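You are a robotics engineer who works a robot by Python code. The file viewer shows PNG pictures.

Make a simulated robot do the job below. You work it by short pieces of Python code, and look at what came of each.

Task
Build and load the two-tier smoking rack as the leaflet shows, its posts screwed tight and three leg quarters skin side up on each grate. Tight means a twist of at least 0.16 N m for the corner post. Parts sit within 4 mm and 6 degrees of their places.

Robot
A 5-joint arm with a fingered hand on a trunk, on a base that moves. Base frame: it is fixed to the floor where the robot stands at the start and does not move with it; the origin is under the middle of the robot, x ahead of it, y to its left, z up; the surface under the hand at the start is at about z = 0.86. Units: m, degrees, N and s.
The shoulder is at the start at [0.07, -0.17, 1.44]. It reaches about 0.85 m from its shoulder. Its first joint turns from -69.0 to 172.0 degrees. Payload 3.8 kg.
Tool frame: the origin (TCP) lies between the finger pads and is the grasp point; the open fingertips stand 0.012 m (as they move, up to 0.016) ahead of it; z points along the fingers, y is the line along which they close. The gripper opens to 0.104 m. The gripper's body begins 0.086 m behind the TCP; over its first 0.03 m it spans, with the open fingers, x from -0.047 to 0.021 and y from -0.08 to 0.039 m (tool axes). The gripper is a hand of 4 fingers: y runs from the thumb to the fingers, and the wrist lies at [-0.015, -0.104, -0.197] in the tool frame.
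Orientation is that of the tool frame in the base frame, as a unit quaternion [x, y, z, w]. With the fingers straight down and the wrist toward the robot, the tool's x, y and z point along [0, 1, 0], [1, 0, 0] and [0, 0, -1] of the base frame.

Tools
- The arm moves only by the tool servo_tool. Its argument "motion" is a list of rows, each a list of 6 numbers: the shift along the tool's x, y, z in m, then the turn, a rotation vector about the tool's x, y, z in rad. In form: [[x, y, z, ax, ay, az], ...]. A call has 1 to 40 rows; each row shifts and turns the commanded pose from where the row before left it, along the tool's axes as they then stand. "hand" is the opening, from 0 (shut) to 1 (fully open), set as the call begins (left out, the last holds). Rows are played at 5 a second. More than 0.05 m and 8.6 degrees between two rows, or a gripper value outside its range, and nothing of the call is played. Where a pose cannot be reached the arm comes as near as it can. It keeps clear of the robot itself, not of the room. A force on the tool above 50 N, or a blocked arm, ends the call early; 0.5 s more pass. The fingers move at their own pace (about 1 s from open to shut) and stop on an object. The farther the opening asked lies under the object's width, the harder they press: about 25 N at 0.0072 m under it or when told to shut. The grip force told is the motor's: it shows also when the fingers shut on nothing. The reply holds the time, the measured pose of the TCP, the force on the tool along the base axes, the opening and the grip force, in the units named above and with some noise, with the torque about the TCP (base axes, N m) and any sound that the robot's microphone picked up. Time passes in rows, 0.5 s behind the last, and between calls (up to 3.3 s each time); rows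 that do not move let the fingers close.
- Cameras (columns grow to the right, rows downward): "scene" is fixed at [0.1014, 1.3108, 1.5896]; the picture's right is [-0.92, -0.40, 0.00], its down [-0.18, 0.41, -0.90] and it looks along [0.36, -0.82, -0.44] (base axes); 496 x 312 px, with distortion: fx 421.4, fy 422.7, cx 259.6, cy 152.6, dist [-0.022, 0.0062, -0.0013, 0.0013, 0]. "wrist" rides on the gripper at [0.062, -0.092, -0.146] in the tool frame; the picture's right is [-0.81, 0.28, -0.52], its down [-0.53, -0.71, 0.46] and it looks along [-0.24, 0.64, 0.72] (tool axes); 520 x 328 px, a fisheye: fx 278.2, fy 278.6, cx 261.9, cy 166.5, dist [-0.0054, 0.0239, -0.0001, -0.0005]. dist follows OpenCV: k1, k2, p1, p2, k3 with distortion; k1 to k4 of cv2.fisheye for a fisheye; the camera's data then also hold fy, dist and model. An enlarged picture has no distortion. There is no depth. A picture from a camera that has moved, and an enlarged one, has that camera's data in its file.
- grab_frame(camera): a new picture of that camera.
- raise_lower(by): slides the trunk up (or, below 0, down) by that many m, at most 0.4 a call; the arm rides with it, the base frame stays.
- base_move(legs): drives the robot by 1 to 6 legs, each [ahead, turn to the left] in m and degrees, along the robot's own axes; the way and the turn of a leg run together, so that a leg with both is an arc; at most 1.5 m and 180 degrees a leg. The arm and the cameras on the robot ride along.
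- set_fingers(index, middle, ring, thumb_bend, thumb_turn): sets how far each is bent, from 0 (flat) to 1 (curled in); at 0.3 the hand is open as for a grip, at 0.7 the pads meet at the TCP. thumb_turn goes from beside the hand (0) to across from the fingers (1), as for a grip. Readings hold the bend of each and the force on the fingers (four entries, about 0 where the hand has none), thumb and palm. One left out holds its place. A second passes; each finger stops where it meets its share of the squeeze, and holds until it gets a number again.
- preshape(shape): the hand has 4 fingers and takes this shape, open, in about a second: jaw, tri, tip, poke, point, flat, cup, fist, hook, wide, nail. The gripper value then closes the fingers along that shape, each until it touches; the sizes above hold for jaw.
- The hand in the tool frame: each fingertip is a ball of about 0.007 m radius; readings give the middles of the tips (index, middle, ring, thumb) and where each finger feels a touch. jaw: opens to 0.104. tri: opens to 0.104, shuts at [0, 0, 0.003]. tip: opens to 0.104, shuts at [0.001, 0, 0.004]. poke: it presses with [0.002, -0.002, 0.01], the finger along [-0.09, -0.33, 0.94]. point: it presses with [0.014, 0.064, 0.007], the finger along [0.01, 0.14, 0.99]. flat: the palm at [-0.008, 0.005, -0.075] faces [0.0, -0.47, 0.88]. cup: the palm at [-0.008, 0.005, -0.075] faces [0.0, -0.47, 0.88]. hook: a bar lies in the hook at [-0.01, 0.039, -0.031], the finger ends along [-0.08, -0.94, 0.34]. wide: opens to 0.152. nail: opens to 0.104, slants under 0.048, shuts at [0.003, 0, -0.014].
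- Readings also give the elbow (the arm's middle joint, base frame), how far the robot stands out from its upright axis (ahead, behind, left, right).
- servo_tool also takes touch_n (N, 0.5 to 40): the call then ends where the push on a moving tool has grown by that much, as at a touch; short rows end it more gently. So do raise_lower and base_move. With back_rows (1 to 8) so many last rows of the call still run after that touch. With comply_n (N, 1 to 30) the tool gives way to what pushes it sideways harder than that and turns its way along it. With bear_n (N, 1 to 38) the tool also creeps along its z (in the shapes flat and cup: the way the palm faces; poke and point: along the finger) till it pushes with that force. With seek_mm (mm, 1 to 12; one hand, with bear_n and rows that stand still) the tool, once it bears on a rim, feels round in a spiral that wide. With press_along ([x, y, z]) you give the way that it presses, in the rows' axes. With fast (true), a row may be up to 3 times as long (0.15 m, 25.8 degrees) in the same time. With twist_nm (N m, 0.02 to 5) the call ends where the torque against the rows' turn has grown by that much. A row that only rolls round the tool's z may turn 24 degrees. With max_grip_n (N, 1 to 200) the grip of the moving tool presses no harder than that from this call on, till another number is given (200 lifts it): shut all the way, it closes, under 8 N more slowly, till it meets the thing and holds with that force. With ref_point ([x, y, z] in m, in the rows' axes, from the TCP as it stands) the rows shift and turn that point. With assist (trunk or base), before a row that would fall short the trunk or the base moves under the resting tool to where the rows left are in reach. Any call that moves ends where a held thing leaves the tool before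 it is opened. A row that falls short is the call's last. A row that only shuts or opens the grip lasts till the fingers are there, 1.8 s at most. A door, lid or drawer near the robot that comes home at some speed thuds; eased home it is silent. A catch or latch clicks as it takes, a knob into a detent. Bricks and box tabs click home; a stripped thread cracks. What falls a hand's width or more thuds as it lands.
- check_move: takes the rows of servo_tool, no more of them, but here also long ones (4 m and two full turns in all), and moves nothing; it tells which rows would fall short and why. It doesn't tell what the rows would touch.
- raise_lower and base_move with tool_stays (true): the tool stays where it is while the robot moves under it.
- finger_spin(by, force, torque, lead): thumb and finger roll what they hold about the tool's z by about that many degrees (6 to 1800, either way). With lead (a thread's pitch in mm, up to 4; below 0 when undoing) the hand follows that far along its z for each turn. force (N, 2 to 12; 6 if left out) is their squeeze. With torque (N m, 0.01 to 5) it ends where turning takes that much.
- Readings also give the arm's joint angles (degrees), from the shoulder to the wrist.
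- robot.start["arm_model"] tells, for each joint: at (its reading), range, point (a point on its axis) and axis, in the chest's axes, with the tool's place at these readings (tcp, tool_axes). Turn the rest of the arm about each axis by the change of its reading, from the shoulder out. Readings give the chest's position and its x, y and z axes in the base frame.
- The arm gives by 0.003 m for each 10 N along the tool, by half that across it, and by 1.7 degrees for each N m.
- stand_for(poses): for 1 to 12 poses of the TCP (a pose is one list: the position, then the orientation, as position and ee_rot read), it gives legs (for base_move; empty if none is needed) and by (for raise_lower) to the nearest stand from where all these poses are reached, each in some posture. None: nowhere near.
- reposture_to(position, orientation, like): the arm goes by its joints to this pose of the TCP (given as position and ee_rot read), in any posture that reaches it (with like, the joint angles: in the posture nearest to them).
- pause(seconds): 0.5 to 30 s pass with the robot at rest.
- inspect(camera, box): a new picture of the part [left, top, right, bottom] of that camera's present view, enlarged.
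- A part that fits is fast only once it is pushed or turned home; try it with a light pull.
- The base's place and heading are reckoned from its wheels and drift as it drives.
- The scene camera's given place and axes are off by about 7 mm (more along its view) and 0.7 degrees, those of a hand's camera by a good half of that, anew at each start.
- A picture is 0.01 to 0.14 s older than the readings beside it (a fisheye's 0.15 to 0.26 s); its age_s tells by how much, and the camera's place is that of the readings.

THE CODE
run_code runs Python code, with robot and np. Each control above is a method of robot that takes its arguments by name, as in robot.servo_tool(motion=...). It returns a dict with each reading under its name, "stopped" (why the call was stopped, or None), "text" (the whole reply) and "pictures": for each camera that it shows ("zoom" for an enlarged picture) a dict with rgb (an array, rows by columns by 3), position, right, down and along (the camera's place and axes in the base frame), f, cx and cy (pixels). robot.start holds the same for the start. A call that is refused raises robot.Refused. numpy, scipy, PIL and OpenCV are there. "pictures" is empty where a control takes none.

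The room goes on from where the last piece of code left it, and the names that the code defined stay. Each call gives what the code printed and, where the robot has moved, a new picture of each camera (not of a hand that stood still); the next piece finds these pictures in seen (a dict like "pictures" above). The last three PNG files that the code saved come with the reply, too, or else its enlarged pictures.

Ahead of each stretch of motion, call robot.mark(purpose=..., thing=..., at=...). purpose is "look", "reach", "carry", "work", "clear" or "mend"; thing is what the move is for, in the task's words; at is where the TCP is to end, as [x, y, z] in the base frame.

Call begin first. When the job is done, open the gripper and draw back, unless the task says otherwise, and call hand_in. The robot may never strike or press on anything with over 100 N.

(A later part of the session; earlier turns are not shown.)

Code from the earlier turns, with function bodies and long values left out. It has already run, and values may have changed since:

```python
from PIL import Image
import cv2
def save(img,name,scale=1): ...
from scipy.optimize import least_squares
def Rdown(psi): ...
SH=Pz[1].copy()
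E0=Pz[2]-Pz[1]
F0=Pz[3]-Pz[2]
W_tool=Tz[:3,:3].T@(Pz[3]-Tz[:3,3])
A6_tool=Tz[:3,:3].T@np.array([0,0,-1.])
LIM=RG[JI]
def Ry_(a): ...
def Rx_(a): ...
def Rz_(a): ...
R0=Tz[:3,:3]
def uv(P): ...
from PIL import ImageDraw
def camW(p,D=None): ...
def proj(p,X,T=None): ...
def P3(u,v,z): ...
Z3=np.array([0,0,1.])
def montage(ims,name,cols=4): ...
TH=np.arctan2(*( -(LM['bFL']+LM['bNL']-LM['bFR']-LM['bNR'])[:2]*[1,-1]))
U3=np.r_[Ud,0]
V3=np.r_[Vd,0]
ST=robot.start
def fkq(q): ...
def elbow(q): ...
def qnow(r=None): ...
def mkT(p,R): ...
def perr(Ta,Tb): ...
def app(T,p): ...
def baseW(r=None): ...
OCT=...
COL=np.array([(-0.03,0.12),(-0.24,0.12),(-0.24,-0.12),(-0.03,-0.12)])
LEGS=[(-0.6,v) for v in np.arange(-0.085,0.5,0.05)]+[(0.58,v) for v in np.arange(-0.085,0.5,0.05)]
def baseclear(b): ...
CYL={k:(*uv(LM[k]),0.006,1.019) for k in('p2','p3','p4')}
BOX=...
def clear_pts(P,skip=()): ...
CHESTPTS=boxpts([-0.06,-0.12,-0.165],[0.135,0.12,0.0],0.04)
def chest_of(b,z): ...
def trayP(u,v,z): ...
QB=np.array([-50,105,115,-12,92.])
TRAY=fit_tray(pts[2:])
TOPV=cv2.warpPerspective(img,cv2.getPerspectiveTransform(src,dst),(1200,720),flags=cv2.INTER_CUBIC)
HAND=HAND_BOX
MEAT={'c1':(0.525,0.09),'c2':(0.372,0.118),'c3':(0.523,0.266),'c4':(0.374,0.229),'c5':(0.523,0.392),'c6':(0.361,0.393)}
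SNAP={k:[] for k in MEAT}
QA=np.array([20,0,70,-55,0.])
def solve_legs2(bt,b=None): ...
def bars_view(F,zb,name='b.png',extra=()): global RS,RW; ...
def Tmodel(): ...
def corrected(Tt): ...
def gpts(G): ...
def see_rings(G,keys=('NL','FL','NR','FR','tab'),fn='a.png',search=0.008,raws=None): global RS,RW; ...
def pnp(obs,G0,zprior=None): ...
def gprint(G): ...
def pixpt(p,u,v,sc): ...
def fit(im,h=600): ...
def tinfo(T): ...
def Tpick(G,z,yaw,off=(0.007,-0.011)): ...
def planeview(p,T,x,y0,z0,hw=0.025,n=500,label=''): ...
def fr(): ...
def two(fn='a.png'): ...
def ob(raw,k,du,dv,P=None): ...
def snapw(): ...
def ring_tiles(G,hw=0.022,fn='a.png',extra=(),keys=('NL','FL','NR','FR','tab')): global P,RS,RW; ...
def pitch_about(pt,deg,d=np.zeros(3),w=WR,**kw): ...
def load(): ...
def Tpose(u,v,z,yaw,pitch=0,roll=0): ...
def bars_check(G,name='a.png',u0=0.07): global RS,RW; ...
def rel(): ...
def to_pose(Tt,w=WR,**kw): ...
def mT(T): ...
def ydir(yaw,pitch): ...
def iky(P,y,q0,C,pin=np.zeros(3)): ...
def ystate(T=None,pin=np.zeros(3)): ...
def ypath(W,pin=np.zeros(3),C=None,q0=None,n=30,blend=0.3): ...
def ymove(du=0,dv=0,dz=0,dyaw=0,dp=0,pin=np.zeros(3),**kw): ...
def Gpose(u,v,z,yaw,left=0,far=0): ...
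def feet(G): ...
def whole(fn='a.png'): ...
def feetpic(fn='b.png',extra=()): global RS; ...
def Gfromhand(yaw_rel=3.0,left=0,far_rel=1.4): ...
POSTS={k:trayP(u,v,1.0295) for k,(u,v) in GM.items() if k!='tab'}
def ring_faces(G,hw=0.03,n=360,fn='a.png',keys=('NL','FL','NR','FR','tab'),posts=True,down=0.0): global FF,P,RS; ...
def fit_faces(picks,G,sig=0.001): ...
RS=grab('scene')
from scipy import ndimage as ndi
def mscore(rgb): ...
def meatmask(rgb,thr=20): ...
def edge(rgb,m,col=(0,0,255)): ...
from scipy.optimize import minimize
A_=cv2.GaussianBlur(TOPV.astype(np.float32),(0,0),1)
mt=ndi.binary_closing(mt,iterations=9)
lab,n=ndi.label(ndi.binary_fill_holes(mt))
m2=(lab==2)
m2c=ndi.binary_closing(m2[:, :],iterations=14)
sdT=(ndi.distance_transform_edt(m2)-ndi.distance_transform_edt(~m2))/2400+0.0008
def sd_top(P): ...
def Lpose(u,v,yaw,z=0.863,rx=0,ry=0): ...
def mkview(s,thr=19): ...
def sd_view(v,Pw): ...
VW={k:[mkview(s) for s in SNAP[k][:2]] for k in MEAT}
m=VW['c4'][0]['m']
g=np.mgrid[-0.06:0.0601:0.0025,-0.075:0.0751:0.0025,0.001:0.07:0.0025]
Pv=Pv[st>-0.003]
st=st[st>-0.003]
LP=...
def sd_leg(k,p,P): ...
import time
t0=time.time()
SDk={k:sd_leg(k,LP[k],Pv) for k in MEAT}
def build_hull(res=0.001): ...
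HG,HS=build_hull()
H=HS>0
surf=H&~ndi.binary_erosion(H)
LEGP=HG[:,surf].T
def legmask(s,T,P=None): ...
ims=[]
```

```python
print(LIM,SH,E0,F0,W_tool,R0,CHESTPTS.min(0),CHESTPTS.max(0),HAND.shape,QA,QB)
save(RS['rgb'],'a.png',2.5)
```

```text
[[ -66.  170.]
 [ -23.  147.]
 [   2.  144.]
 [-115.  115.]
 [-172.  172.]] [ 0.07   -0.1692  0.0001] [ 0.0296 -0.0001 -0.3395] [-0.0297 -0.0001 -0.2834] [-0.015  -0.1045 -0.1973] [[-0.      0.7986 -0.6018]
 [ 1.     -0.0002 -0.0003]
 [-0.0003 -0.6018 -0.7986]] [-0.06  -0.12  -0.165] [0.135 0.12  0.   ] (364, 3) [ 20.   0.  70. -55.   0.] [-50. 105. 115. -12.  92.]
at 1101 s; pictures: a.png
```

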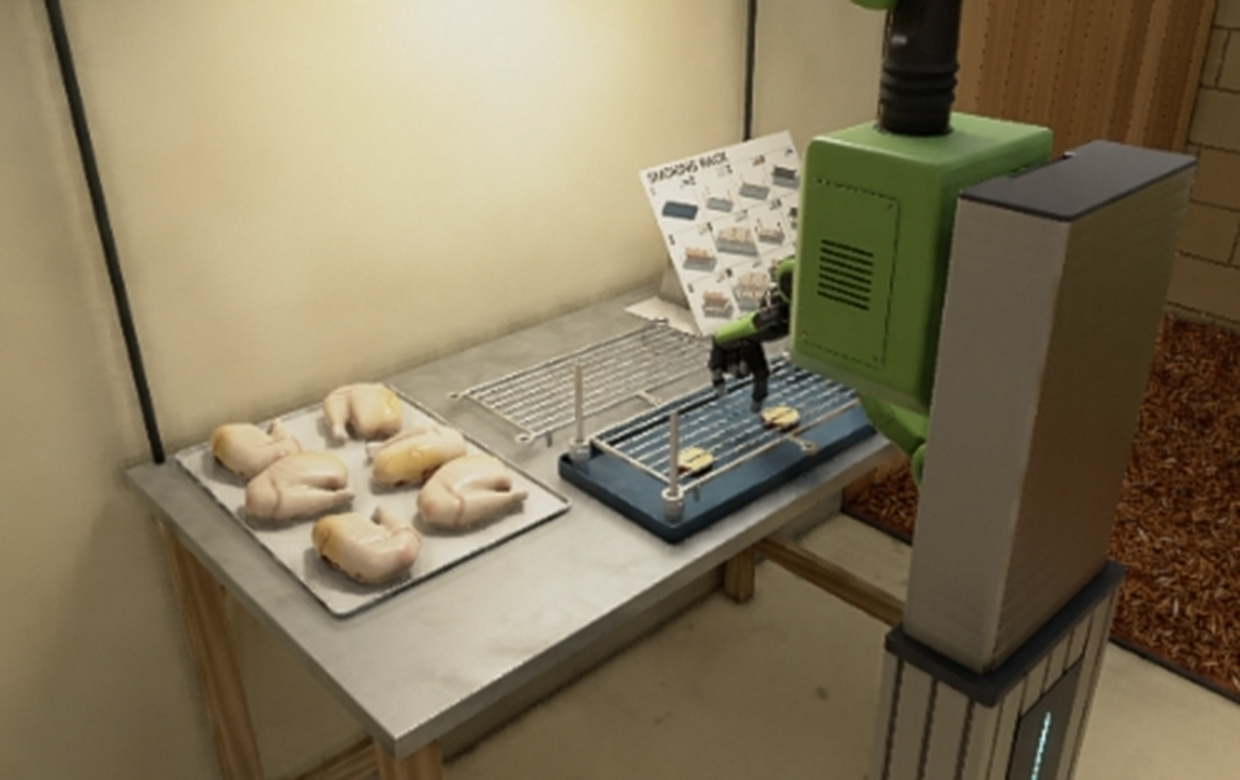

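```python
print(OCT.reshape(-1,2).tolist(),COL,LEGS)
def orient_family(R,m=3,n0=60,n2=18):
    """all q with chest-frame tool rotation R (2-parameter family)"""
    d=R@A6_tool;out=[]
    sols=[]
    for a0 in np.radians(np.linspace(-66+m,170-m,n0*2)):
        # n=(sin a0 sin a1, cos a1, -cos a0 sin a1)
        k=np.sin(a0)*d[0]-np.cos(a0)*d[2];a1=np.arctan2(-d[1],k)
        sols+=[(a0,a) for a in(a1,a1+np.pi,a1-np.pi) if np.radians(-23+m)<a<np.radians(147-m)]
    for a1 in np.radians(np.linspace(-23+m,147-m,n0)):
        if abs(np.sin(a1))<1e-3: continue
        c=-np.cos(a1)*d[1]/np.sin(a1);r=np.hypot(d[0],d[2]);ph=np.arctan2(-d[2],d[0])
        if abs(c)<=r:
            for a in(np.arcsin(c/r)-ph,np.pi-np.arcsin(c/r)-ph):
                a=(a+np.pi)%(2*np.pi)-np.pi
                if np.radians(-66+m)<a<np.radians(170-m): sols.append((a,a1))
    for a0,a1 in sols:
        Ra=Ry_(-a0)@Rx_(-a1);dl=Ra.T@d;t=np.arctan2(dl[0],-dl[2]);M=(Ra@Ry_(-t)).T@R@R0.T;a4=-np.degrees(np.arctan2(M[1,0],M[0,0]))
        if abs(a4)>172-m: continue
        for a2 in np.linspace(2+m,144-m,n2):
            a3=(np.degrees(t)-a2+180)%360-180
            if abs(a3)<115-m: out.append([np.degrees(a0),np.degrees(a1),a2,a3,a4])
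    return np.array(out)
Wd=1000;ims=[]
for psi in range(-120,181,20):
    Q=orient_family(Rdown(psi),n2=30);im=Image.new('RGB',(240,260),(20,20,20));d=ImageDraw.Draw(im);d.text((3,3),'psi_c %d'%psi)
    f=lambda x,y:(90-y*150,170-x*150)
    d.polygon([f(*p) for p in OCT.reshape(-1,2)],outline=(120,120,120))
    for r_ in(.4,.6,.8): d.ellipse([90-r_*150,170-r_*150,90+r_*150,170+r_*150],outline=(50,50,50))
    for q in Q:
        T=fkq(q);p=T[:3,3];e=elbow(q)
        if -0.58<p[2]<0.1 and e[2]-p[2]>0.08:
            c=int(np.clip((p[2]+0.6)/0.6*255,0,255));d.point(f(p[0],p[1]),fill=(c,255-c,80))
    ims.append(im)
montage(ims,'a.png',8)
```

```text
[[0.25999999046325684, 0.14000000059604645], [0.10000000149011612, 0.3100000023841858], [-0.11999999731779099, 0.3100000023841858], [-0.2750000059604645, 0.1599999964237213], [-0.2750000059604645, -0.1599999964237213], [-0.11999999731779099, -0.3100000023841858], [0.10000000149011612, -0.3100000023841858], [0.25999999046325684, -0.14000000059604645]] [[-0.03  0.12]
 [-0.24  0.12]
 [-0.24 -0.12]
 [-0.03 -0.12]] [(-0.6, np.float64(-0.085)), (-0.6, np.float64(-0.035)), (-0.6, np.float64(0.015)), (-0.6, np.float64(0.06500000000000002)), (-0.6, np.float64(0.115)), (-0.6, np.float64(0.16499999999999998)), (-0.6, np.float64(0.21500000000000002)), (-0.6, np.float64(0.265)), (-0.6, np.float64(0.315)), (-0.6, np.float64(0.365)), (-0.6, np.float64(0.415)), (-0.6, np.float64(0.465)), (0.58, np.float64(-0.085)), (0.58, np.float64(-0.035)), (0.58, np.float64(0.015)), (0.58, np.float64(0.06500000000000002)), (0.58, np.float64(0.115)), (0.58, np.float64(0.16499999999999998)), (0.58, np.float64(0.21500000000000002)), (0.58, np.float64(0.265)), (0.58, np.float64(0.315)), (0.58, np.float64(0.365)), (0.58, np.float64(0.415)), (0.58, np.float64(0.465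))]
at 1101 s; pictures: a.png
```

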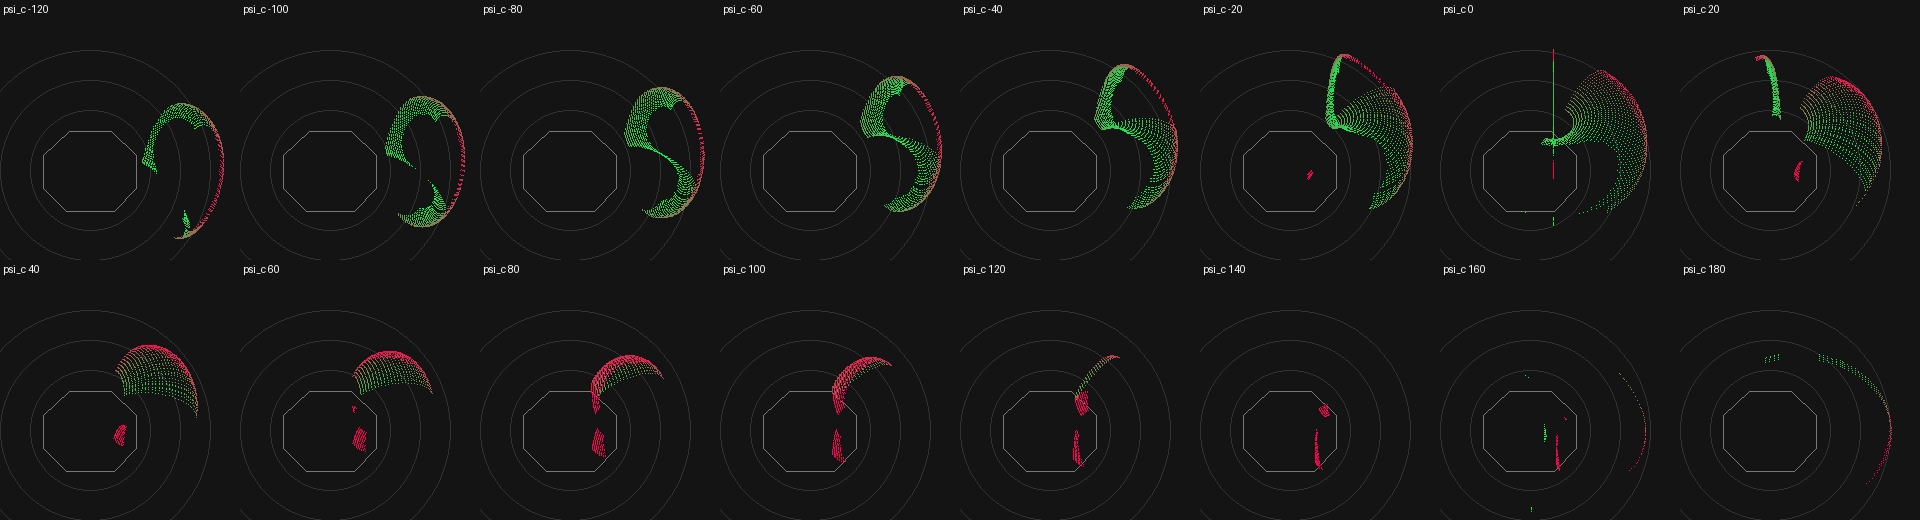

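```python
s=SNAP['c1'][0];T=camW(s)
def rayW(s,x,y):
    T=camW(s);d=T[:3,:3]@np.array([(x-s['cx'])/s['f'],(y-s['cy'])/s.get('fy',s['f']),1]);return T[:3,3],d/np.linalg.norm(d)
for p in [(195,0),(283,130),(395,5),(390,145),(435,5),(435,145)]:
    o,d=rayW(s,*p);print(p,[np.round(uv((o+d*(h-o[2])/d[2])[:2]),2) for h in(0,0.4,0.86)])
print(robot.start['pictures'].keys())
montage([fit(robot.start['pictures'][c]['rgb'],500) for c in robot.start['pictures']]+[fit(SNAP['c1'][2]['rgb'],500),fit(SNAP['c3'][2]['rgb'],500)],'a.png',2)
```

```text
(195, 0) [array([2.41, 0.57]), array([1.64, 0.36]), array([0.75, 0.11])]
(283, 130) [array([2.04, 0.6 ]), array([1.39, 0.38]), array([0.65, 0.12])]
(395, 5) [array([2.63, 1.04]), array([1.79, 0.67]), array([0.82, 0.25])]
(390, 145) [array([2.07, 0.81]), array([1.41, 0.52]), array([0.66, 0.18])]
(435, 5) [array([2.69, 1.16]), array([1.83, 0.76]), array([0.84, 0.29])]
(435, 145) [array([2.11, 0.92]), array([1.44, 0.59]), array([0.67, 0.22])]
dict_keys(['scene', 'wrist'])
at 1101 s; pictures: a.png
```

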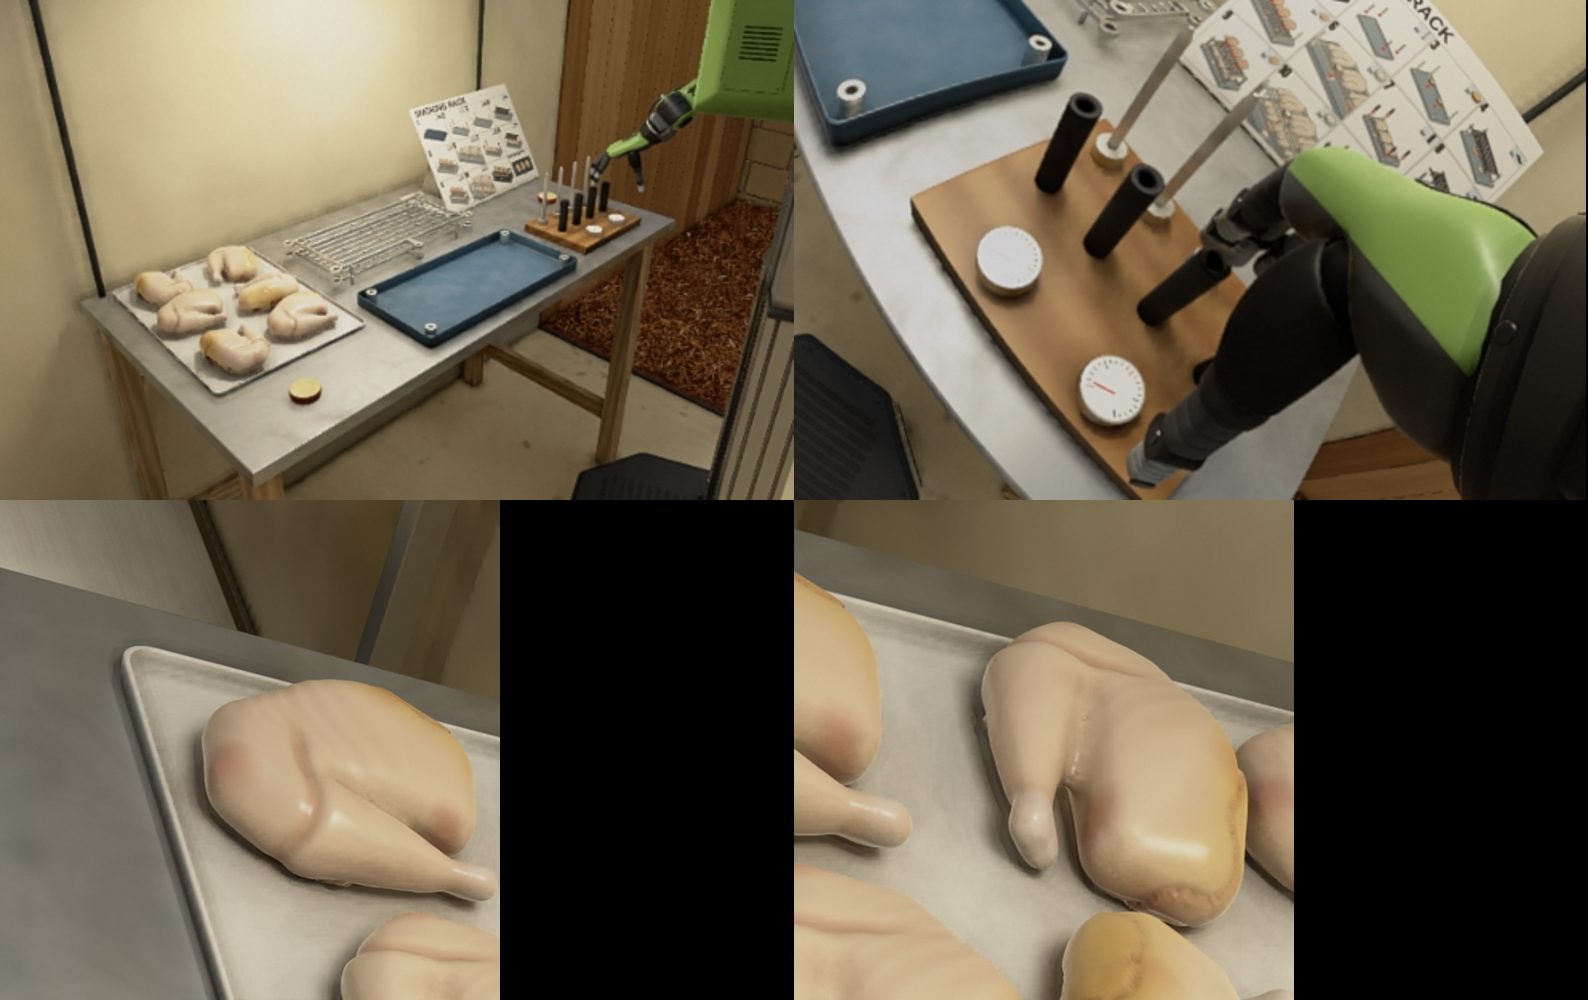

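```python
for k in('tab','apR','apL'): CYL.pop(k,None)
BOX['grates']=(-0.2,0.25,0.13,0.38,0.89);BOX['tray']=(-0.24,0.24,-0.14,0.115,0.917);BOX['meat']=(0.29,0.60,0.02,0.49,0.922)
def Gleg(opt,cz=0.013,roll=0,dpsi=0):
    psi,c={'a1':(85,(0.004,-0.002)),'a2':(-94,(0.004,0.005))}[opt];a=np.radians(psi+dpsi);y=np.array([-np.sin(a),np.cos(a),0]);z=-Z3;R=np.c_[np.cross(y,z),y,z]@Ry_(np.radians(roll))
    return mkT(np.r_[c,cz],R)
def slot(i,tier=0): 
    P=trayP([0.124,0,-0.124][i],0,0);c=uv(P[:2]);return Lpose(c[0],c[1],TRAY[2],z=0.915+0.088*tier)
def jac5(q):
    T=fkq(q);J=np.array([perr(fkq(q+1e-2*np.eye(5)[j]),T)/1e-2 for j in range(5)]).T;return J
def quality(q):
    J=jac5(q);A=np.linalg.pinv(J[[0,1,3,4,5]],rcond=1e-9)[:,:2]*0.01;sv_=np.linalg.norm(A,2);dz=np.linalg.norm(J[2]@A)/0.01
    return sv_,dz,np.min(np.minimum(q-LIM[:,0],LIM[:,1]-q)/(np.linalg.norm(A,axis=1)+0.3))
def armclear(C,q,skip=()):
    Tc=fkq(q);E=elbow(q);W=app(Tc,W_tool)
    arm=np.array([app(C,a+(b-a)*t) for a,b in((SH,E),(E,W)) for t in np.linspace(0,1,7)]);ch=CHESTPTS@C[:3,:3].T+C[:3,3]
    return min(min(clear_pts(arm,skip).values())-0.06,min(clear_pts(ch,skip).values()))
def stands(T,hs=range(-40,91,10),zmax=1.47):
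    out=[]
    for h in hs:
        Rb=Rz_(TH+np.radians(h));Q=orient_family(Rb.T@T[:3,:3],m=5,n0=24,n2=12)
        for q in Q:
            p=fkq(q)[:3,3];z=T[2,3]-p[2]
            if not 1.0<z<zmax or p[0]<0.1 or np.hypot(*p[:2])<0.42: continue
            b=np.r_[T[:2,3]-(Rb@p)[:2],TH+np.radians(h)];bu=uv(b[:2])
            if bu[1]>-0.25 or bu[0]>0.9: continue
            if min(baseclear(b))<0.025: continue
            c=armclear(chest_of(b,z),q)
            if c<0.025: continue
            out.append(dict(h=h,b=b,bu=bu,z=z,q=q,c=c,ql=quality(q),p=p))
    return out
def pst(s): return 'base(%.3f,%.3f) h%d z%.3f q%s p%s clr%.3f dq/cm %.1f dz %.1f room %.1fcm'%(*s['bu'],s['h'],s['z'],np.round(s['q']).astype(int).tolist(),np.round(s['p'],2).tolist(),s['c'],*s['ql'])
OPT={'c1':'a2','c2':'a2','c3':'a2','c5':'a2','c4':'a1','c6':'a1'}
t0=time.time();SP={k:stands(Lpose(*LP[k])@Gleg(OPT[k])) for k in MEAT}
for k in MEAT:
    print(k,len(SP[k]),time.time()-t0)
    for h in sorted({s['h'] for s in SP[k]}):
        s=min([s for s in SP[k] if s['h']==h],key=lambda s:s['ql'][0]+10/min(s['ql'][2],4));print('  ',pst(s))
```

```text
c1 743 31.834663152694702
   base(0.897,-0.272) h-10 z1.114 q[-47, 138, 91, 60, 49] p[0.44, -0.31, -0.24] clr0.091 dq/cm 6.5 dz 3.5 room 4.5cm
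   base(0.864,-0.296) h0 z1.215 q[-57, 128, 91, 49, 45] p[0.41, -0.35, -0.34] clr0.091 dq/cm 3.3 dz 1.4 room 4.4cm
   base(0.803,-0.354) h10 z1.222 q[-56, 123, 91, 45, 51] p[0.41, -0.37, -0.35] clr0.091 dq/cm 3.2 dz 1.3 room 5.5cm
   base(0.737,-0.399) h20 z1.238 q[-56, 118, 91, 40, 55] p[0.4, -0.39, -0.36] clr0.091 dq/cm 3.1 dz 1.1 room 6.4cm
   base(0.665,-0.433) h30 z1.255 q[-56, 113, 91, 35, 59] p[0.39, -0.4, -0.38] clr0.091 dq/cm 3.0 dz 1.0 room 7.5cm
   base(0.590,-0.455) h40 z1.274 q[-56, 107, 91, 30, 62] p[0.38, -0.42, -0.4] clr0.091 dq/cm 3.0 dz 0.9 room 8.6cm
   base(0.452,-0.431) h50 z1.270 q[-53, 107, 103, 13, 71] p[0.39, -0.38, -0.39] clr0.091 dq/cm 2.9 dz 0.9 room 10.9cm
   base(0.386,-0.422) h60 z1.295 q[-54, 100, 103, 7, 72] p[0.37, -0.4, -0.42] clr0.091 dq/cm 2.8 dz 0.8 room 12.3cm
   base(0.421,-0.424) h70 z1.375 q[-58, 79, 91, 14, 59] p[0.27, -0.47, -0.5] clr0.091 dq/cm 2.8 dz 0.6 room 11.2cm
   base(0.310,-0.420) h80 z1.369 q[-55, 79, 91, 8, 68] p[0.29, -0.49, -0.49] clr0.091 dq/cm 2.8 dz 0.6 room 18.9cm
   base(0.304,-0.421) h90 z1.421 q[-54, 65, 79, 14, 62] p[0.21, -0.53, -0.54] clr0.091 dq/cm 2.8 dz 0.6 room 28.1cm
c2 1363 31.83838653564453
   base(0.653,-0.432) h-30 z1.327 q[30, -17, 67, -64, -25] p[0.63, 0.03, -0.45] clr0.091 dq/cm 11.3 dz 4.2 room 6.0cm
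   base(0.894,-0.308) h-20 z1.054 q[-40, 142, 91, 17, 128] p[0.59, -0.35, -0.18] clr0.091 dq/cm 5.2 dz 2.1 room 2.1cm
   base(0.881,-0.337) h-10 z1.164 q[-49, 128, 91, 6, 121] p[0.55, -0.43, -0.29] clr0.091 dq/cm 3.6 dz 1.1 room 8.8cm
   base(0.883,-0.288) h0 z1.285 q[-53, 100, 91, -2, 101] p[0.41, -0.51, -0.41] clr0.091 dq/cm 3.1 dz 0.8 room 20.5cm
   base(0.897,-0.307) h10 z1.331 q[-53, 86, 79, 4, 95] p[0.34, -0.6, -0.45] clr0.091 dq/cm 3.0 dz 0.8 room 24.6cm
   base(0.896,-0.318) h20 z1.380 q[-51, 72, 67, 10, 89] p[0.24, -0.65, -0.5] clr0.091 dq/cm 3.0 dz 0.9 room 20.1cm
   base(0.874,-0.336) h30 z1.428 q[-47, 61, 55, 14, 85] p[0.15, -0.67, -0.55] clr0.091 dq/cm 3.0 dz 1.0 room 17.4cm
   base(0.810,-0.445) h40 z1.401 q[-49, 65, 55, 9, 98] p[0.15, -0.71, -0.53] clr0.091 dq/cm 3.2 dz 1.1 room 12.4cm
   base(0.725,-0.544) h50 z1.365 q[-55, 72, 55, 5, 115] p[0.16, -0.74, -0.49] clr0.091 dq/cm 3.5 dz 1.1 room 7.3cm
   base(0.638,-0.590) h60 z1.365 q[-59, 72, 55, 1, 125] p[0.12, -0.76, -0.49] clr0.091 dq/cm 3.7 dz 1.1 room 4.1cm
   base(0.254,-0.379) h70 z1.380 q[-32, 45, 115, -79, 97] p[0.28, -0.44, -0.5] clr0.051 dq/cm 4.5 dz 1.1 room 8.0cm
   base(0.190,-0.351) h80 z1.384 q[-32, 43, 115, -85, 105] p[0.26, -0.44, -0.51] clr0.040 dq/cm 4.4 dz 1.2 room 8.0cm
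   base(-0.067,-0.583) h90 z1.348 q[40, 45, 19, -51, 64] p[0.44, -0.71, -0.47] clr0.049 dq/cm 4.5 dz 2.1 room 4.7cm
c3 830 31.84676218032837
   base(0.833,-0.403) h-30 z1.049 q[78, -18, 31, -72, -6] p[0.75, 0.07, -0.17] clr0.051 dq/cm 12.7 dz 5.8 room 3.3cm
   base(0.816,-0.423) h-20 z1.038 q[74, -10, 43, -80, -4] p[0.76, -0.04, -0.16] clr0.026 dq/cm 9.9 dz 7.1 room 4.4cm
   base(0.781,-0.475) h-10 z1.046 q[78, -2, 31, -72, -1] p[0.79, -0.13, -0.17] clr0.051 dq/cm 32.8 dz 23.7 room 2.1cm
   base(0.748,-0.509) h0 z1.045 q[78, 6, 31, -73, 2] p[0.79, -0.23, -0.17] clr0.051 dq/cm 13.1 dz 9.7 room 3.1cm
   base(0.696,-0.524) h10 z1.036 q[74, 13, 43, -80, 6] p[0.76, -0.31, -0.16] clr0.026 dq/cm 8.6 dz 5.6 room 4.8cm
   base(0.899,-0.296) h20 z1.298 q[-61, 106, 91, -18, 129] p[0.41, -0.55, -0.42] clr0.091 dq/cm 3.5 dz 0.5 room 4.9cm
   base(0.559,-0.443) h30 z1.354 q[26, 21, 67, -62, 33] p[0.61, -0.4, -0.48] clr0.091 dq/cm 8.7 dz 2.9 room 8.3cm
   base(0.898,-0.376) h40 z1.333 q[-61, 86, 67, -3, 127] p[0.26, -0.71, -0.46] clr0.091 dq/cm 3.5 dz 0.8 room 3.8cm
   base(0.896,-0.385) h50 z1.365 q[-57, 72, 55, 3, 121] p[0.14, -0.75, -0.49] clr0.091 dq/cm 3.6 dz 1.1 room 5.4cm
   base(0.367,-0.383) h60 z1.388 q[6, 34, 79, -71, 68] p[0.46, -0.5, -0.51] clr0.080 dq/cm 5.2 dz 1.5 room 11.6cm
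   base(0.306,-0.315) h70 z1.383 q[-3, 37, 91, -81, 82] p[0.4, -0.49, -0.51] clr0.030 dq/cm 4.7 dz 1.4 room 9.4cm
   base(0.194,-0.495) h80 z1.335 q[42, 45, 19, -50, 60] p[0.45, -0.71, -0.46] clr0.091 dq/cm 4.6 dz 2.2 room 4.6cm
   base(0.104,-0.444) h90 z1.337 q[40, 47, 19, -54, 68] p[0.42, -0.72, -0.46] clr0.091 dq/cm 4.3 dz 2.2 room 5.0cm
c4 763 31.852185010910034
   base(0.723,-0.406) h-30 z1.035 q[74, -14, 43, -80, -7] p[0.75, 0.02, -0.16] clr0.034 dq/cm 8.4 dz 5.3 room 4.9cm
   base(0.692,-0.462) h-20 z1.045 q[78, -7, 31, -73, -2] p[0.78, -0.06, -0.17] clr0.058 dq/cm 12.5 dz 8.4 room 3.2cm
   base(0.882,-0.290) h-10 z1.121 q[-54, 142, 79, 10, 143] p[0.62, -0.42, -0.24] clr0.091 dq/cm 4.3 dz 1.2 room 2.7cm
   base(0.871,-0.304) h0 z1.196 q[-59, 128, 79, 2, 137] p[0.56, -0.51, -0.32] clr0.091 dq/cm 3.7 dz 0.9 room 9.7cm
   base(0.899,-0.331) h10 z1.220 q[-61, 114, 67, 9, 132] p[0.48, -0.63, -0.34] clr0.091 dq/cm 4.0 dz 1.0 room 7.3cm
   base(0.874,-0.338) h20 z1.274 q[-61, 100, 67, 5, 127] p[0.38, -0.68, -0.4] clr0.091 dq/cm 3.7 dz 0.9 room 6.1cm
   base(0.899,-0.313) h30 z1.326 q[-56, 80, 55, 11, 114] p[0.22, -0.75, -0.45] clr0.091 dq/cm 3.6 dz 1.1 room 8.9cm
   base(0.822,-0.383) h40 z1.333 q[-59, 79, 55, 7, 123] p[0.19, -0.76, -0.46] clr0.091 dq/cm 3.7 dz 1.1 room 5.3cm
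   base(0.796,-0.435) h50 z1.316 q[-61, 76, 43, 14, 129] p[0.11, -0.8, -0.44] clr0.091 dq/cm 4.1 dz 1.4 room 3.4cm
   base(0.319,-0.308) h60 z1.406 q[-23, 41, 103, -74, 90] p[0.32, -0.46, -0.53] clr0.029 dq/cm 4.6 dz 1.1 room 10.8cm
   base(0.241,-0.291) h70 z1.408 q[-23, 40, 103, -80, 97] p[0.3, -0.47, -0.53] clr0.029 dq/cm 4.5 dz 1.1 room 10.6cm
   base(0.058,-0.524) h80 z1.348 q[40, 45, 19, -50, 64] p[0.44, -0.71, -0.47] clr0.072 dq/cm 4.5 dz 2.1 room 4.7cm
   base(-0.028,-0.462) h90 z1.374 q[35, 45, 19, -53, 75] p[0.39, -0.71, -0.5] clr0.067 dq/cm 4.3 dz 1.8 room 4.9cm
c5 50 31.85715675354004
   base(0.305,-0.260) h60 z1.150 q[-47, 119, 79, 31, 96] p[0.51, -0.47, -0.27] clr0.050 dq/cm 4.1 dz 1.7 room 13.5cm
   base(0.301,-0.289) h70 z1.212 q[-51, 105, 67, 36, 89] p[0.44, -0.58, -0.34] clr0.050 dq/cm 3.9 dz 1.4 room 22.2cm
   base(0.291,-0.306) h80 z1.251 q[-53, 93, 55, 41, 85] p[0.34, -0.66, -0.37] clr0.050 dq/cm 4.1 dz 1.4 room 17.3cm
   base(0.300,-0.307) h90 z1.297 q[-53, 79, 43, 47, 79] p[0.21, -0.71, -0.42] clr0.050 dq/cm 4.2 dz 1.4 room 13.0cm
c6 104 31.85763645172119
   base(0.300,-0.279) h50 z1.186 q[-49, 114, 79, 29, 92] p[0.48, -0.49, -0.31] clr0.067 dq/cm 3.7 dz 1.4 room 16.9cm
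   base(0.270,-0.261) h60 z1.267 q[-52, 100, 79, 22, 86] p[0.41, -0.54, -0.39] clr0.067 dq/cm 3.2 dz 1.0 room 22.0cm
   base(0.272,-0.276) h70 z1.316 q[-54, 86, 67, 28, 80] p[0.31, -0.62, -0.44] clr0.067 dq/cm 3.3 dz 1.0 room 25.5cm
   base(0.230,-0.297) h80 z1.327 q[-53, 79, 55, 34, 81] p[0.25, -0.67, -0.45] clr0.067 dq/cm 3.5 dz 1.1 room 19.7cm
   base(0.187,-0.307) h90 z1.337 q[-51, 72, 43, 40, 82] p[0.17, -0.72, -0.46] clr0.067 dq/cm 3.8 dz 1.3 room 14.3cm
at 1101 s; pictures: none, as the robot has not moved
```

```python
t0=time.time()
SEQ=[('c4',0),('c2',1),('c1',2)]
SL={(k,i):stands(slot(i)@Gleg(OPT[k]),hs=range(-40,71,10),zmax=1.37) for k,i in SEQ}
def bcost(A,B):
    d=B[None,:,:2]-A[:,None,:2];L=np.linalg.norm(d,axis=2);D=B[None,:,2]-A[:,None,2];de=(np.arctan2(d[...,1],d[...,0])-(A[:,None,2]+D/2)+np.pi/2)%np.pi-np.pi/2
    de=np.where(L<0.03,0,de)
    return L+0.3*np.maximum(abs(D),2*abs(de))+0.1*(L>0.03)+0.15*(abs(de)>0.15)
def scost(s,place): return (0.06 if place else 0.04)*s['ql'][0]+0.3/min(s['ql'][2],6)+3*max(0,0.06-s['c'])+3*max(0,s['z']-1.40)+0.05*s['ql'][1]
def chain(sets,places,start):
    prev=[start];acc=np.zeros(1);back=[]
    for S,pl in zip(sets,places):
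        A=np.array([s['b'] for s in prev]);B=np.array([s['b'] for s in S]);qa=np.array([s['q'] for s in prev]);qb=np.array([s['q'] for s in S])
        Cm=acc[:,None]+bcost(A,B)+0.002*np.linalg.norm(qa[:,None]-qb[None],axis=2)+0.5*abs(np.array([s['z'] for s in prev])[:,None]-np.array([s['z'] for s in S])[None])
        back.append(Cm.argmin(0));acc=Cm.min(0)+[scost(s,pl) for s in S];prev=S
    j=acc.argmin();out=[];print('cost',acc[j])
    for S,bk in zip(sets[::-1],back[::-1]): out.append(S[j]);j=bk[j]
    return out[::-1]
def here(): return dict(b=baseW(),q=qnow(),z=ST['chest position'][2])
sets=[x for k,i in SEQ for x in(SP[k],SL[k,i])];print([len(s) for s in sets],time.time()-t0)
PL=chain(sets,[0,1]*3,here())
for s in PL: print(pst(s))
for key in SL:
    print(key)
    for h in sorted({s['h'] for s in SL[key]}):
        print('  ',pst(min([s for s in SL[key] if s['h']==h],key=lambda s:scost(s,1))))
```

```text
[763, 883, 1363, 290, 743, 334] 10.259822607040405
cost 6.577132164127212
base(0.106,-0.473) h70 z1.360 q[23, 38, 55, -68, 69] p[0.49, -0.59, -0.48] clr0.032 dq/cm 5.0 dz 1.7 room 12.6cm
base(0.097,-0.472) h50 z1.368 q[-57, 93, 115, -5, 64] p[0.32, -0.34, -0.44] clr0.148 dq/cm 3.2 dz 0.8 room 8.7cm
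base(0.082,-0.456) h80 z1.428 q[-3, 37, 79, -71, 85] p[0.38, -0.52, -0.55] clr0.042 dq/cm 4.8 dz 1.1 room 13.0cm
base(0.536,-0.454) h0 z1.360 q[16, 38, 79, -94, 83] p[0.46, -0.54, -0.43] clr0.064 dq/cm 5.4 dz 2.4 room 4.8cm
base(0.521,-0.462) h50 z1.300 q[-57, 100, 91, 24, 63] p[0.36, -0.44, -0.42] clr0.091 dq/cm 2.9 dz 0.8 room 9.5cm
base(0.541,-0.473) h0 z1.344 q[35, 44, 43, -73, 70] p[0.48, -0.67, -0.42] clr0.123 dq/cm 5.7 dz 3.1 room 9.3cm
('c4', 0)
   base(0.607,-0.405) h-10 z1.098 q[-47, 134, 67, 80, 55] p[0.48, -0.41, -0.17] clr0.134 dq/cm 11.4 dz 6.4 room 3.6cm
   base(0.489,-0.410) h0 z1.273 q[-56, 124, 91, 45, 50] p[0.41, -0.37, -0.34] clr0.148 dq/cm 3.2 dz 1.3 room 5.5cm
   base(0.384,-0.432) h10 z1.304 q[-56, 118, 103, 28, 54] p[0.38, -0.33, -0.38] clr0.148 dq/cm 2.9 dz 1.0 room 5.9cm
   base(0.322,-0.473) h20 z1.318 q[-56, 113, 103, 23, 58] p[0.37, -0.35, -0.39] clr0.148 dq/cm 2.9 dz 0.9 room 6.8cm
   base(0.257,-0.502) h30 z1.336 q[-57, 107, 103, 18, 61] p[0.37, -0.37, -0.41] clr0.148 dq/cm 2.8 dz 0.8 room 7.6cm
   base(0.193,-0.517) h40 z1.358 q[-57, 100, 103, 13, 63] p[0.35, -0.38, -0.43] clr0.148 dq/cm 2.8 dz 0.7 room 8.4cm
   base(0.114,-0.532) h50 z1.368 q[-56, 96, 103, 7, 67] p[0.35, -0.4, -0.44] clr0.148 dq/cm 2.9 dz 0.7 room 10.6cm
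   base(0.051,-0.592) h60 z1.369 q[-55, 93, 91, 14, 73] p[0.36, -0.48, -0.44] clr0.148 dq/cm 2.9 dz 0.7 room 15.6cm
   base(-0.058,-0.591) h70 z1.364 q[-53, 93, 91, 8, 81] p[0.37, -0.49, -0.44] clr0.148 dq/cm 2.9 dz 0.8 room 21.8cm
('c2', 1)
   base(0.686,-0.394) h-10 z1.351 q[30, 40, 55, -75, 66] p[0.51, -0.61, -0.42] clr0.048 dq/cm 5.4 dz 2.7 room 8.9cm
   base(0.536,-0.454) h0 z1.360 q[16, 38, 79, -94, 83] p[0.46, -0.54, -0.43] clr0.064 dq/cm 5.4 dz 2.4 room 4.8cm
   base(0.493,-0.539) h10 z1.368 q[21, 40, 67, -92, 88] p[0.45, -0.58, -0.44] clr0.072 dq/cm 5.3 dz 2.5 room 5.4cm
   base(0.575,-0.594) h20 z1.366 q[40, 50, 19, -63, 79] p[0.37, -0.75, -0.44] clr0.077 dq/cm 4.9 dz 2.6 room 5.1cm
   base(0.419,-0.676) h30 z1.369 q[35, 47, 31, -78, 92] p[0.38, -0.7, -0.44] clr0.084 dq/cm 5.4 dz 2.8 room 8.1cm
   base(0.354,-0.720) h40 z1.359 q[40, 52, 19, -75, 94] p[0.33, -0.74, -0.43] clr0.089 dq/cm 5.6 dz 2.8 room 4.5cm
   base(0.222,-0.755) h50 z1.352 q[41, 52, 19, -82, 102] p[0.32, -0.73, -0.42] clr0.093 dq/cm 6.3 dz 2.9 room 4.0cm
   base(0.083,-0.769) h60 z1.340 q[43, 52, 19, -89, 109] p[0.31, -0.71, -0.41] clr0.098 dq/cm 7.3 dz 3.2 room 3.4cm
   base(-0.097,-0.730) h70 z1.362 q[45, 46, 19, -96, 122] p[0.34, -0.66, -0.43] clr0.103 dq/cm 7.0 dz 2.9 room 3.4cm
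('c1', 2)
   base(0.585,-0.410) h-10 z1.265 q[40, 43, 55, -83, 59] p[0.53, -0.63, -0.34] clr0.088 dq/cm 13.7 dz 7.8 room 3.2cm
   base(0.412,-0.454) h0 z1.360 q[16, 38, 79, -94, 83] p[0.46, -0.54, -0.43] clr0.142 dq/cm 5.4 dz 2.4 room 4.8cm
   base(0.369,-0.538) h10 z1.368 q[21, 40, 67, -92, 88] p[0.45, -0.58, -0.44] clr0.148 dq/cm 5.3 dz 2.5 room 5.4cm
   base(0.451,-0.593) h20 z1.366 q[40, 50, 19, -63, 79] p[0.37, -0.75, -0.44] clr0.148 dq/cm 4.9 dz 2.6 room 5.1cm
   base(0.295,-0.675) h30 z1.369 q[35, 47, 31, -78, 92] p[0.38, -0.7, -0.44] clr0.148 dq/cm 5.4 dz 2.8 room 8.1cm
   base(0.230,-0.719) h40 z1.359 q[40, 52, 19, -75, 94] p[0.33, -0.74, -0.43] clr0.148 dq/cm 5.6 dz 2.8 room 4.5cm
   base(0.098,-0.755) h50 z1.352 q[41, 52, 19, -82, 102] p[0.32, -0.73, -0.42] clr0.148 dq/cm 6.3 dz 2.9 room 4.0cm
   base(-0.041,-0.768) h60 z1.340 q[43, 52, 19, -89, 109] p[0.31, -0.71, -0.41] clr0.148 dq/cm 7.3 dz 3.2 room 3.4cm
   base(-0.221,-0.729) h70 z1.362 q[45, 46, 19, -96, 122] p[0.34, -0.66, -0.43] clr0.134 dq/cm 7.0 dz 2.9 room 3.4cm
at 1101 s; pictures: none, as the robot has not moved
```

```python
from scipy.spatial import cKDTree
def mkview2(s,thr,unknown=None):
    v=mkview(s,thr);m=v['m']
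    if unknown is not None: m=m|unknown
    v['m']=m;v['sd']=(ndi.distance_transform_edt(m)-ndi.distance_transform_edt(~m)).astype(np.float32);return v
def postmask(s,r=0.009):
    m=np.zeros(s['rgb'].shape[:2],np.uint8)
    for k in POSTS:
        P=np.array([POSTS[k]+[0,0,0.004],POSTS[k]-[0,0,0.12]]);T=camW(s);c=(P-T[:3,3])@T[:3,2]
        if c.min()>0.02: px=proj(s,P);cv2.line(m,tuple(map(int,px[0])),tuple(map(int,px[1])),1,int(max(1,min(200,2*r/c[0]*s['f']))))
    return m>0
for k in MEAT: VW[k]=[mkview2(SNAP[k][0],14,postmask(SNAP[k][0])),mkview2(SNAP[k][1],17),mkview2(SNAP[k][2],14,postmask(SNAP[k][2]))]
def refit(n=2,soft=0.001,keys=None):
    SDk={k:sd_leg(k,LP[k],Pv) for k in VW}
    for it in range(n):
        for k in keys or VW:
            oth=np.min([st]+[SDk[j] for j in VW if j!=k],0);sel=oth>-0.003
            f=lambda p:-np.sum(1/(1+np.exp(-np.clip(np.minimum(oth[sel],sd_leg(k,p*[.001,.001,1],Pv[sel]))/soft,-50,50))))
            x0=np.array(LP[k])/[.001,.001,1];r=minimize(f,x0,method='Nelder-Mead',options=dict(initial_simplex=x0+np.vstack([np.zeros(3),np.eye(3)*1.5]),xatol=0.05,fatol=0.3))
            LP[k]=r.x*[.001,.001,1];SDk[k]=sd_leg(k,LP[k],Pv)
    print({k:np.round(v,4).tolist() for k,v in LP.items()})
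refit()
def remodel():
    global HG,HS,H,LEGP
    HG,HS=build_hull();H=ndi.gaussian_filter(np.clip(HS,-.004,.004),1.0)>0;H[:,:,0]=False;surf=H&~ndi.binary_erosion(H);LEGP=HG[:,surf].T;print(LEGP.min(0),LEGP.max(0),H.sum()/1000,'com',HG[:,H].mean(1))
remodel()
def rimpts(s,T,step=6):
    Pw=LEGP@T[:3,:3].T+T[:3,3];px=proj(s,Pw);dist=np.linalg.norm(T[:3,3]-camW(s)[:3,3]);k=min(1,0.9*dist/s['f']/0.001);lo=px.min(0)-10/k;p=(px-lo)*k
    m=np.zeros((int(p[:,1].max())+11,int(p[:,0].max())+11),bool);m[np.round(p[:,1]).astype(int),np.round(p[:,0]).astype(int)]=True;m=ndi.binary_closing(m,np.ones((3,3)),iterations=1)
    c=max(cv2.findContours(m.astype(np.uint8),cv2.RETR_EXTERNAL,cv2.CHAIN_APPROX_NONE)[0],key=len)[::3,0].astype(float)
    g=ndi.gaussian_filter(m.astype(float),2.5);gy,gx=np.gradient(g);n=-np.c_[gx[c[:,1].astype(int),c[:,0].astype(int)],gy[c[:,1].astype(int),c[:,0].astype(int)]];n/=np.linalg.norm(n,axis=1)[:,None]+1e-9
    nb=cKDTree(p).query(c,k=12)[1];j=nb[np.arange(len(c)),np.einsum('ikj,ij->ik',p[nb],n).argmax(1)]
    return LEGP[j],px[j],n,s['f']/dist*0.001
def legT(p): return Lpose(p[0],p[1],p[2],*p[3:])
def fitleg(views,p0,sig=(.02,.02,20,1e-5,.01,.01),search=(6,3,2),fn='a.png',zmin=0.010,h=420,extra=()):
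    """p=(u,v,yaw,z,rx,ry); views: zoom pictures (optional 'unk' mask of hidden pixels)"""
    p0=np.r_[p0,[0.863,0,0][len(p0)-3:]].astype(float);p=p0.copy();sig=np.array(sig,float)
    Fs=[(mscore(s['rgb']),cv2.GaussianBlur(s['rgb'].astype(np.float32),(0,0),1.2)) for s in views]
    for R_ in search:
        obs=[]
        for s,(F,I) in zip(views,Fs):
            P,px,n,sc=rimpts(s,legT(p));t=np.arange(-R_-2,R_+2.01,0.25);X=px[:,None]+n[:,None]*t[None,:,None]*sc;co=[X[...,1],X[...,0]]
            f=ndi.map_coordinates(F,co,order=1,cval=np.nan);c=np.stack([ndi.map_coordinates(I[...,j],co,order=1,cval=np.nan) for j in range(3)],2)
            gc=np.linalg.norm(c[:,10:-6]-c[:,6:-10],axis=2);gf=f[:,4:-12]-f[:,12:-4];g=np.clip(gf,0,25)+0.25*np.minimum(gc,60);g[~((f[:,:-16]>15)&(f[:,16:]<f[:,:-16]-7)&(f[:,16:]<20))]=0;g=np.nan_to_num(g)
            j=g.argmax(1);ok=(g.max(1)>9)&(P[:,2]>zmin)&(j>0)&(j<g.shape[1]-1)
            if s.get('unk') is not None: ok&=ndi.map_coordinates(s['unk'].astype(float),co,order=0,cval=1).max(1)<0.5
            e=px+n*t[8:-8][j][:,None]*sc;obs.append((s,P[ok],e[ok],n[ok],sc,px))
        def res(x):
            T=legT(p0+x*sig);return np.concatenate([((proj(s,P@T[:3,:3].T+T[:3,3])-e)*n).sum(1)/sc+0.3 for s,P,e,n,sc,_ in obs if len(P)]+[x*3])
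        r=least_squares(res,(p-p0)/sig,loss='cauchy',f_scale=0.8,diff_step=None);p=p0+r.x*sig
    print('  leg u %.4f v %.4f yaw %.1f z %.4f rx %.1f ry %.1f'%tuple(p),'n',[len(o[1]) for o in obs],'med %.2f mm'%np.median(abs(r.fun[:-6])))
    if fn:
        ims=[]
        for s,P,e,n,sc,_ in obs:
            im=fit(s['rgb'],h);k=im.height/s['rgb'].shape[0];d=ImageDraw.Draw(im)
            for x,y in (rimpts(s,legT(p))[1]+0.5)*k-0.5: d.point((x,y),fill=(0,0,255));d.point((x+1,y),fill=(0,0,255))
            for x,y in (e+0.5)*k-0.5: d.point((x,y),fill=(0,255,0))
            ims.append(im)
        montage(ims+list(extra),fn,4)
    return p
for k in MEAT:
    print(k,np.round(LP[k],4))
    for j in (0,1): fitleg([SNAP[k][j]],LP[k]+[0.003,-0.002,3],fn=None)
fitleg(SNAP['c4'][:2],LP['c4'])
```

```text
{'c1': [0.5102, 0.1113, 186.6212], 'c2': [0.365, 0.1211, 92.585], 'c3': [0.5141, 0.274, 88.541], 'c4': [0.3601, 0.2537, -96.5944], 'c5': [0.5105, 0.4025, 182.2363], 'c6': [0.3665, 0.4027, 1.0693]}
[-0.049 -0.068  0.001] [0.054 0.068 0.065] 399.794 com [ 0.0063 -0.0001  0.0251]
c1 [  0.5102   0.1113 186.6212]
  leg u 0.5098 v 0.1118 yaw 183.7 z 0.8630 rx 0.0 ry 0.0 n [75] med 0.57 mm
  leg u 0.5105 v 0.1102 yaw 187.6 z 0.8630 rx 0.0 ry 0.0 n [34] med 0.35 mm
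c2 [ 0.365   0.1211 92.585 ]
  leg u 0.3626 v 0.1200 yaw 93.5 z 0.8630 rx 0.0 ry -0.0 n [52] med 0.45 mm
  leg u 0.3660 v 0.1233 yaw 89.5 z 0.8630 rx -0.0 ry -0.0 n [31] med 0.33 mm
c3 [ 0.5141  0.274  88.541 ]
  leg u 0.5140 v 0.2709 yaw 93.1 z 0.8630 rx 0.0 ry 0.0 n [42] med 0.50 mm
  leg u 0.5176 v 0.2760 yaw 82.3 z 0.8630 rx 0.0 ry 0.0 n [40] med 0.37 mm
c4 [  0.3601   0.2537 -96.5944]
  leg u 0.3567 v 0.2526 yaw -93.8 z 0.8630 rx -0.0 ry 0.0 n [35] med 0.49 mm
  leg u 0.3602 v 0.2558 yaw -96.7 z 0.8630 rx -0.0 ry -0.0 n [40] med 0.49 mm
c5 [  0.5105   0.4025 182.2363]
  leg u 0.5087 v 0.4010 yaw 183.2 z 0.8630 rx -0.0 ry -0.0 n [41] med 0.42 mm
  leg u 0.5111 v 0.4031 yaw 183.9 z 0.8630 rx -0.0 ry 0.0 n [32] med 0.49 mm
c6 [0.3665 0.4027 1.0693]
  leg u 0.3647 v 0.4021 yaw 1.4 z 0.8630 rx -0.0 ry 0.0 n [42] med 0.22 mm
  leg u 0.3635 v 0.4085 yaw -1.8 z 0.8630 rx -0.0 ry -0.0 n [41] med 0.39 mm
  leg u 0.3601 v 0.2566 yaw -93.2 z 0.8630 rx -0.0 ry 0.0 n [33, 35] med 0.52 mm
at 1101 s; pictures: a.png
```

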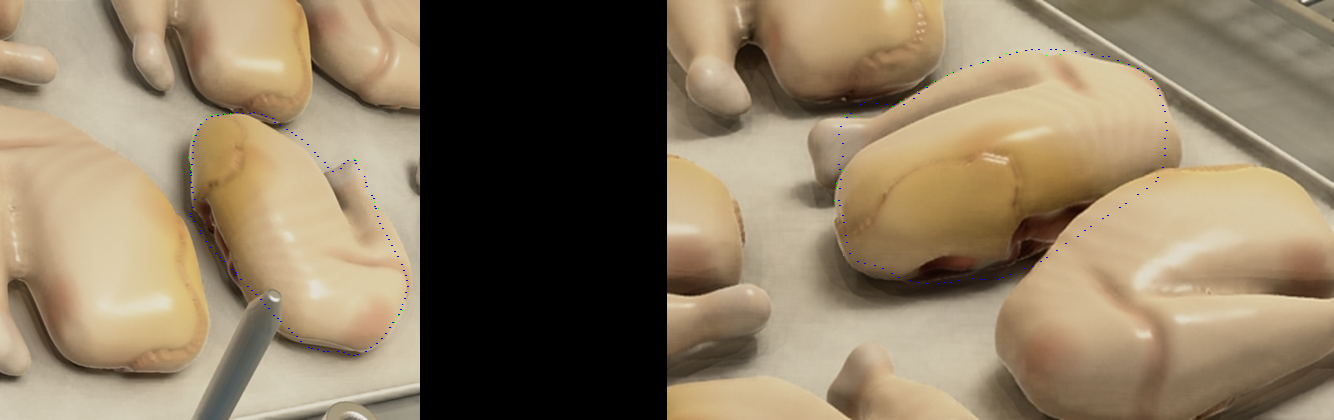

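```python
for k in MEAT: VW[k]=VW[k][:2]
LP={'c1': [0.5083, 0.1154, 188.3], 'c2': [0.3628, 0.1231, 92.7], 'c3': [0.5142, 0.2753, 86.6], 'c4': [0.3613, 0.2546, -96.2], 'c5': [0.5085, 0.4094, 184.4], 'c6': [0.3583, 0.4118, -6.5]}
refit(3);remodel()
for k in MEAT:
    print(k,np.round(LP[k],4))
    for j in (0,1): fitleg([SNAP[k][j]],LP[k]+[0.003,-0.002,3],fn=None)
ims=[Image.fromarray(edge(SNAP[k][j]['rgb'],legmask(SNAP[k][j],Lpose(*LP[k])))) for j in(1,) for k in MEAT]
montage(ims,'a.png',3)
```

```text
{'c1': [0.5082, 0.1146, 187.6816], 'c2': [0.363, 0.1209, 95.2657], 'c3': [0.5147, 0.2752, 86.607], 'c4': [0.3614, 0.2557, -96.5653], 'c5': [0.5083, 0.4092, 184.4648], 'c6': [0.3583, 0.4125, -7.7878]}
[-0.054 -0.068  0.001] [0.055 0.069 0.063] 457.267 com [0.0075 0.0014 0.024 ]
c1 [  0.5082   0.1146 187.6816]
  leg u 0.5073 v 0.1140 yaw 187.8 z 0.8630 rx 0.0 ry 0.0 n [86] med 0.34 mm
  leg u 0.5082 v 0.1130 yaw 188.6 z 0.8630 rx 0.0 ry 0.0 n [52] med 0.56 mm
c2 [ 0.363   0.1209 95.2657]
  leg u 0.3616 v 0.1203 yaw 94.6 z 0.8630 rx -0.0 ry -0.0 n [83] med 0.48 mm
  leg u 0.3634 v 0.1209 yaw 94.8 z 0.8630 rx 0.0 ry 0.0 n [40] med 0.33 mm
c3 [ 0.5147  0.2752 86.607 ]
  leg u 0.5139 v 0.2738 yaw 86.1 z 0.8630 rx -0.0 ry -0.0 n [60] med 0.33 mm
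  leg u 0.5163 v 0.2745 yaw 85.7 z 0.8630 rx 0.0 ry 0.0 n [46] med 0.39 mm
c4 [  0.3614   0.2557 -96.5653]
  leg u 0.3584 v 0.2552 yaw -93.9 z 0.8630 rx 0.0 ry 0.0 n [58] med 0.50 mm
  leg u 0.3620 v 0.2541 yaw -94.9 z 0.8630 rx 0.0 ry 0.0 n [47] med 0.45 mm
c5 [  0.5083   0.4092 184.4648]
  leg u 0.5071 v 0.4096 yaw 184.4 z 0.8630 rx -0.0 ry 0.0 n [55] med 0.21 mm
  leg u 0.5095 v 0.4086 yaw 183.9 z 0.8630 rx -0.0 ry 0.0 n [51] med 0.58 mm
c6 [ 0.3583  0.4125 -7.7878]
  leg u 0.3565 v 0.4109 yaw -7.3 z 0.8630 rx 0.0 ry 0.0 n [58] med 0.23 mm
  leg u 0.3597 v 0.4120 yaw -7.0 z 0.8630 rx -0.0 ry -0.0 n [58] med 0.35 mm
at 1101 s; pictures: a.png
```

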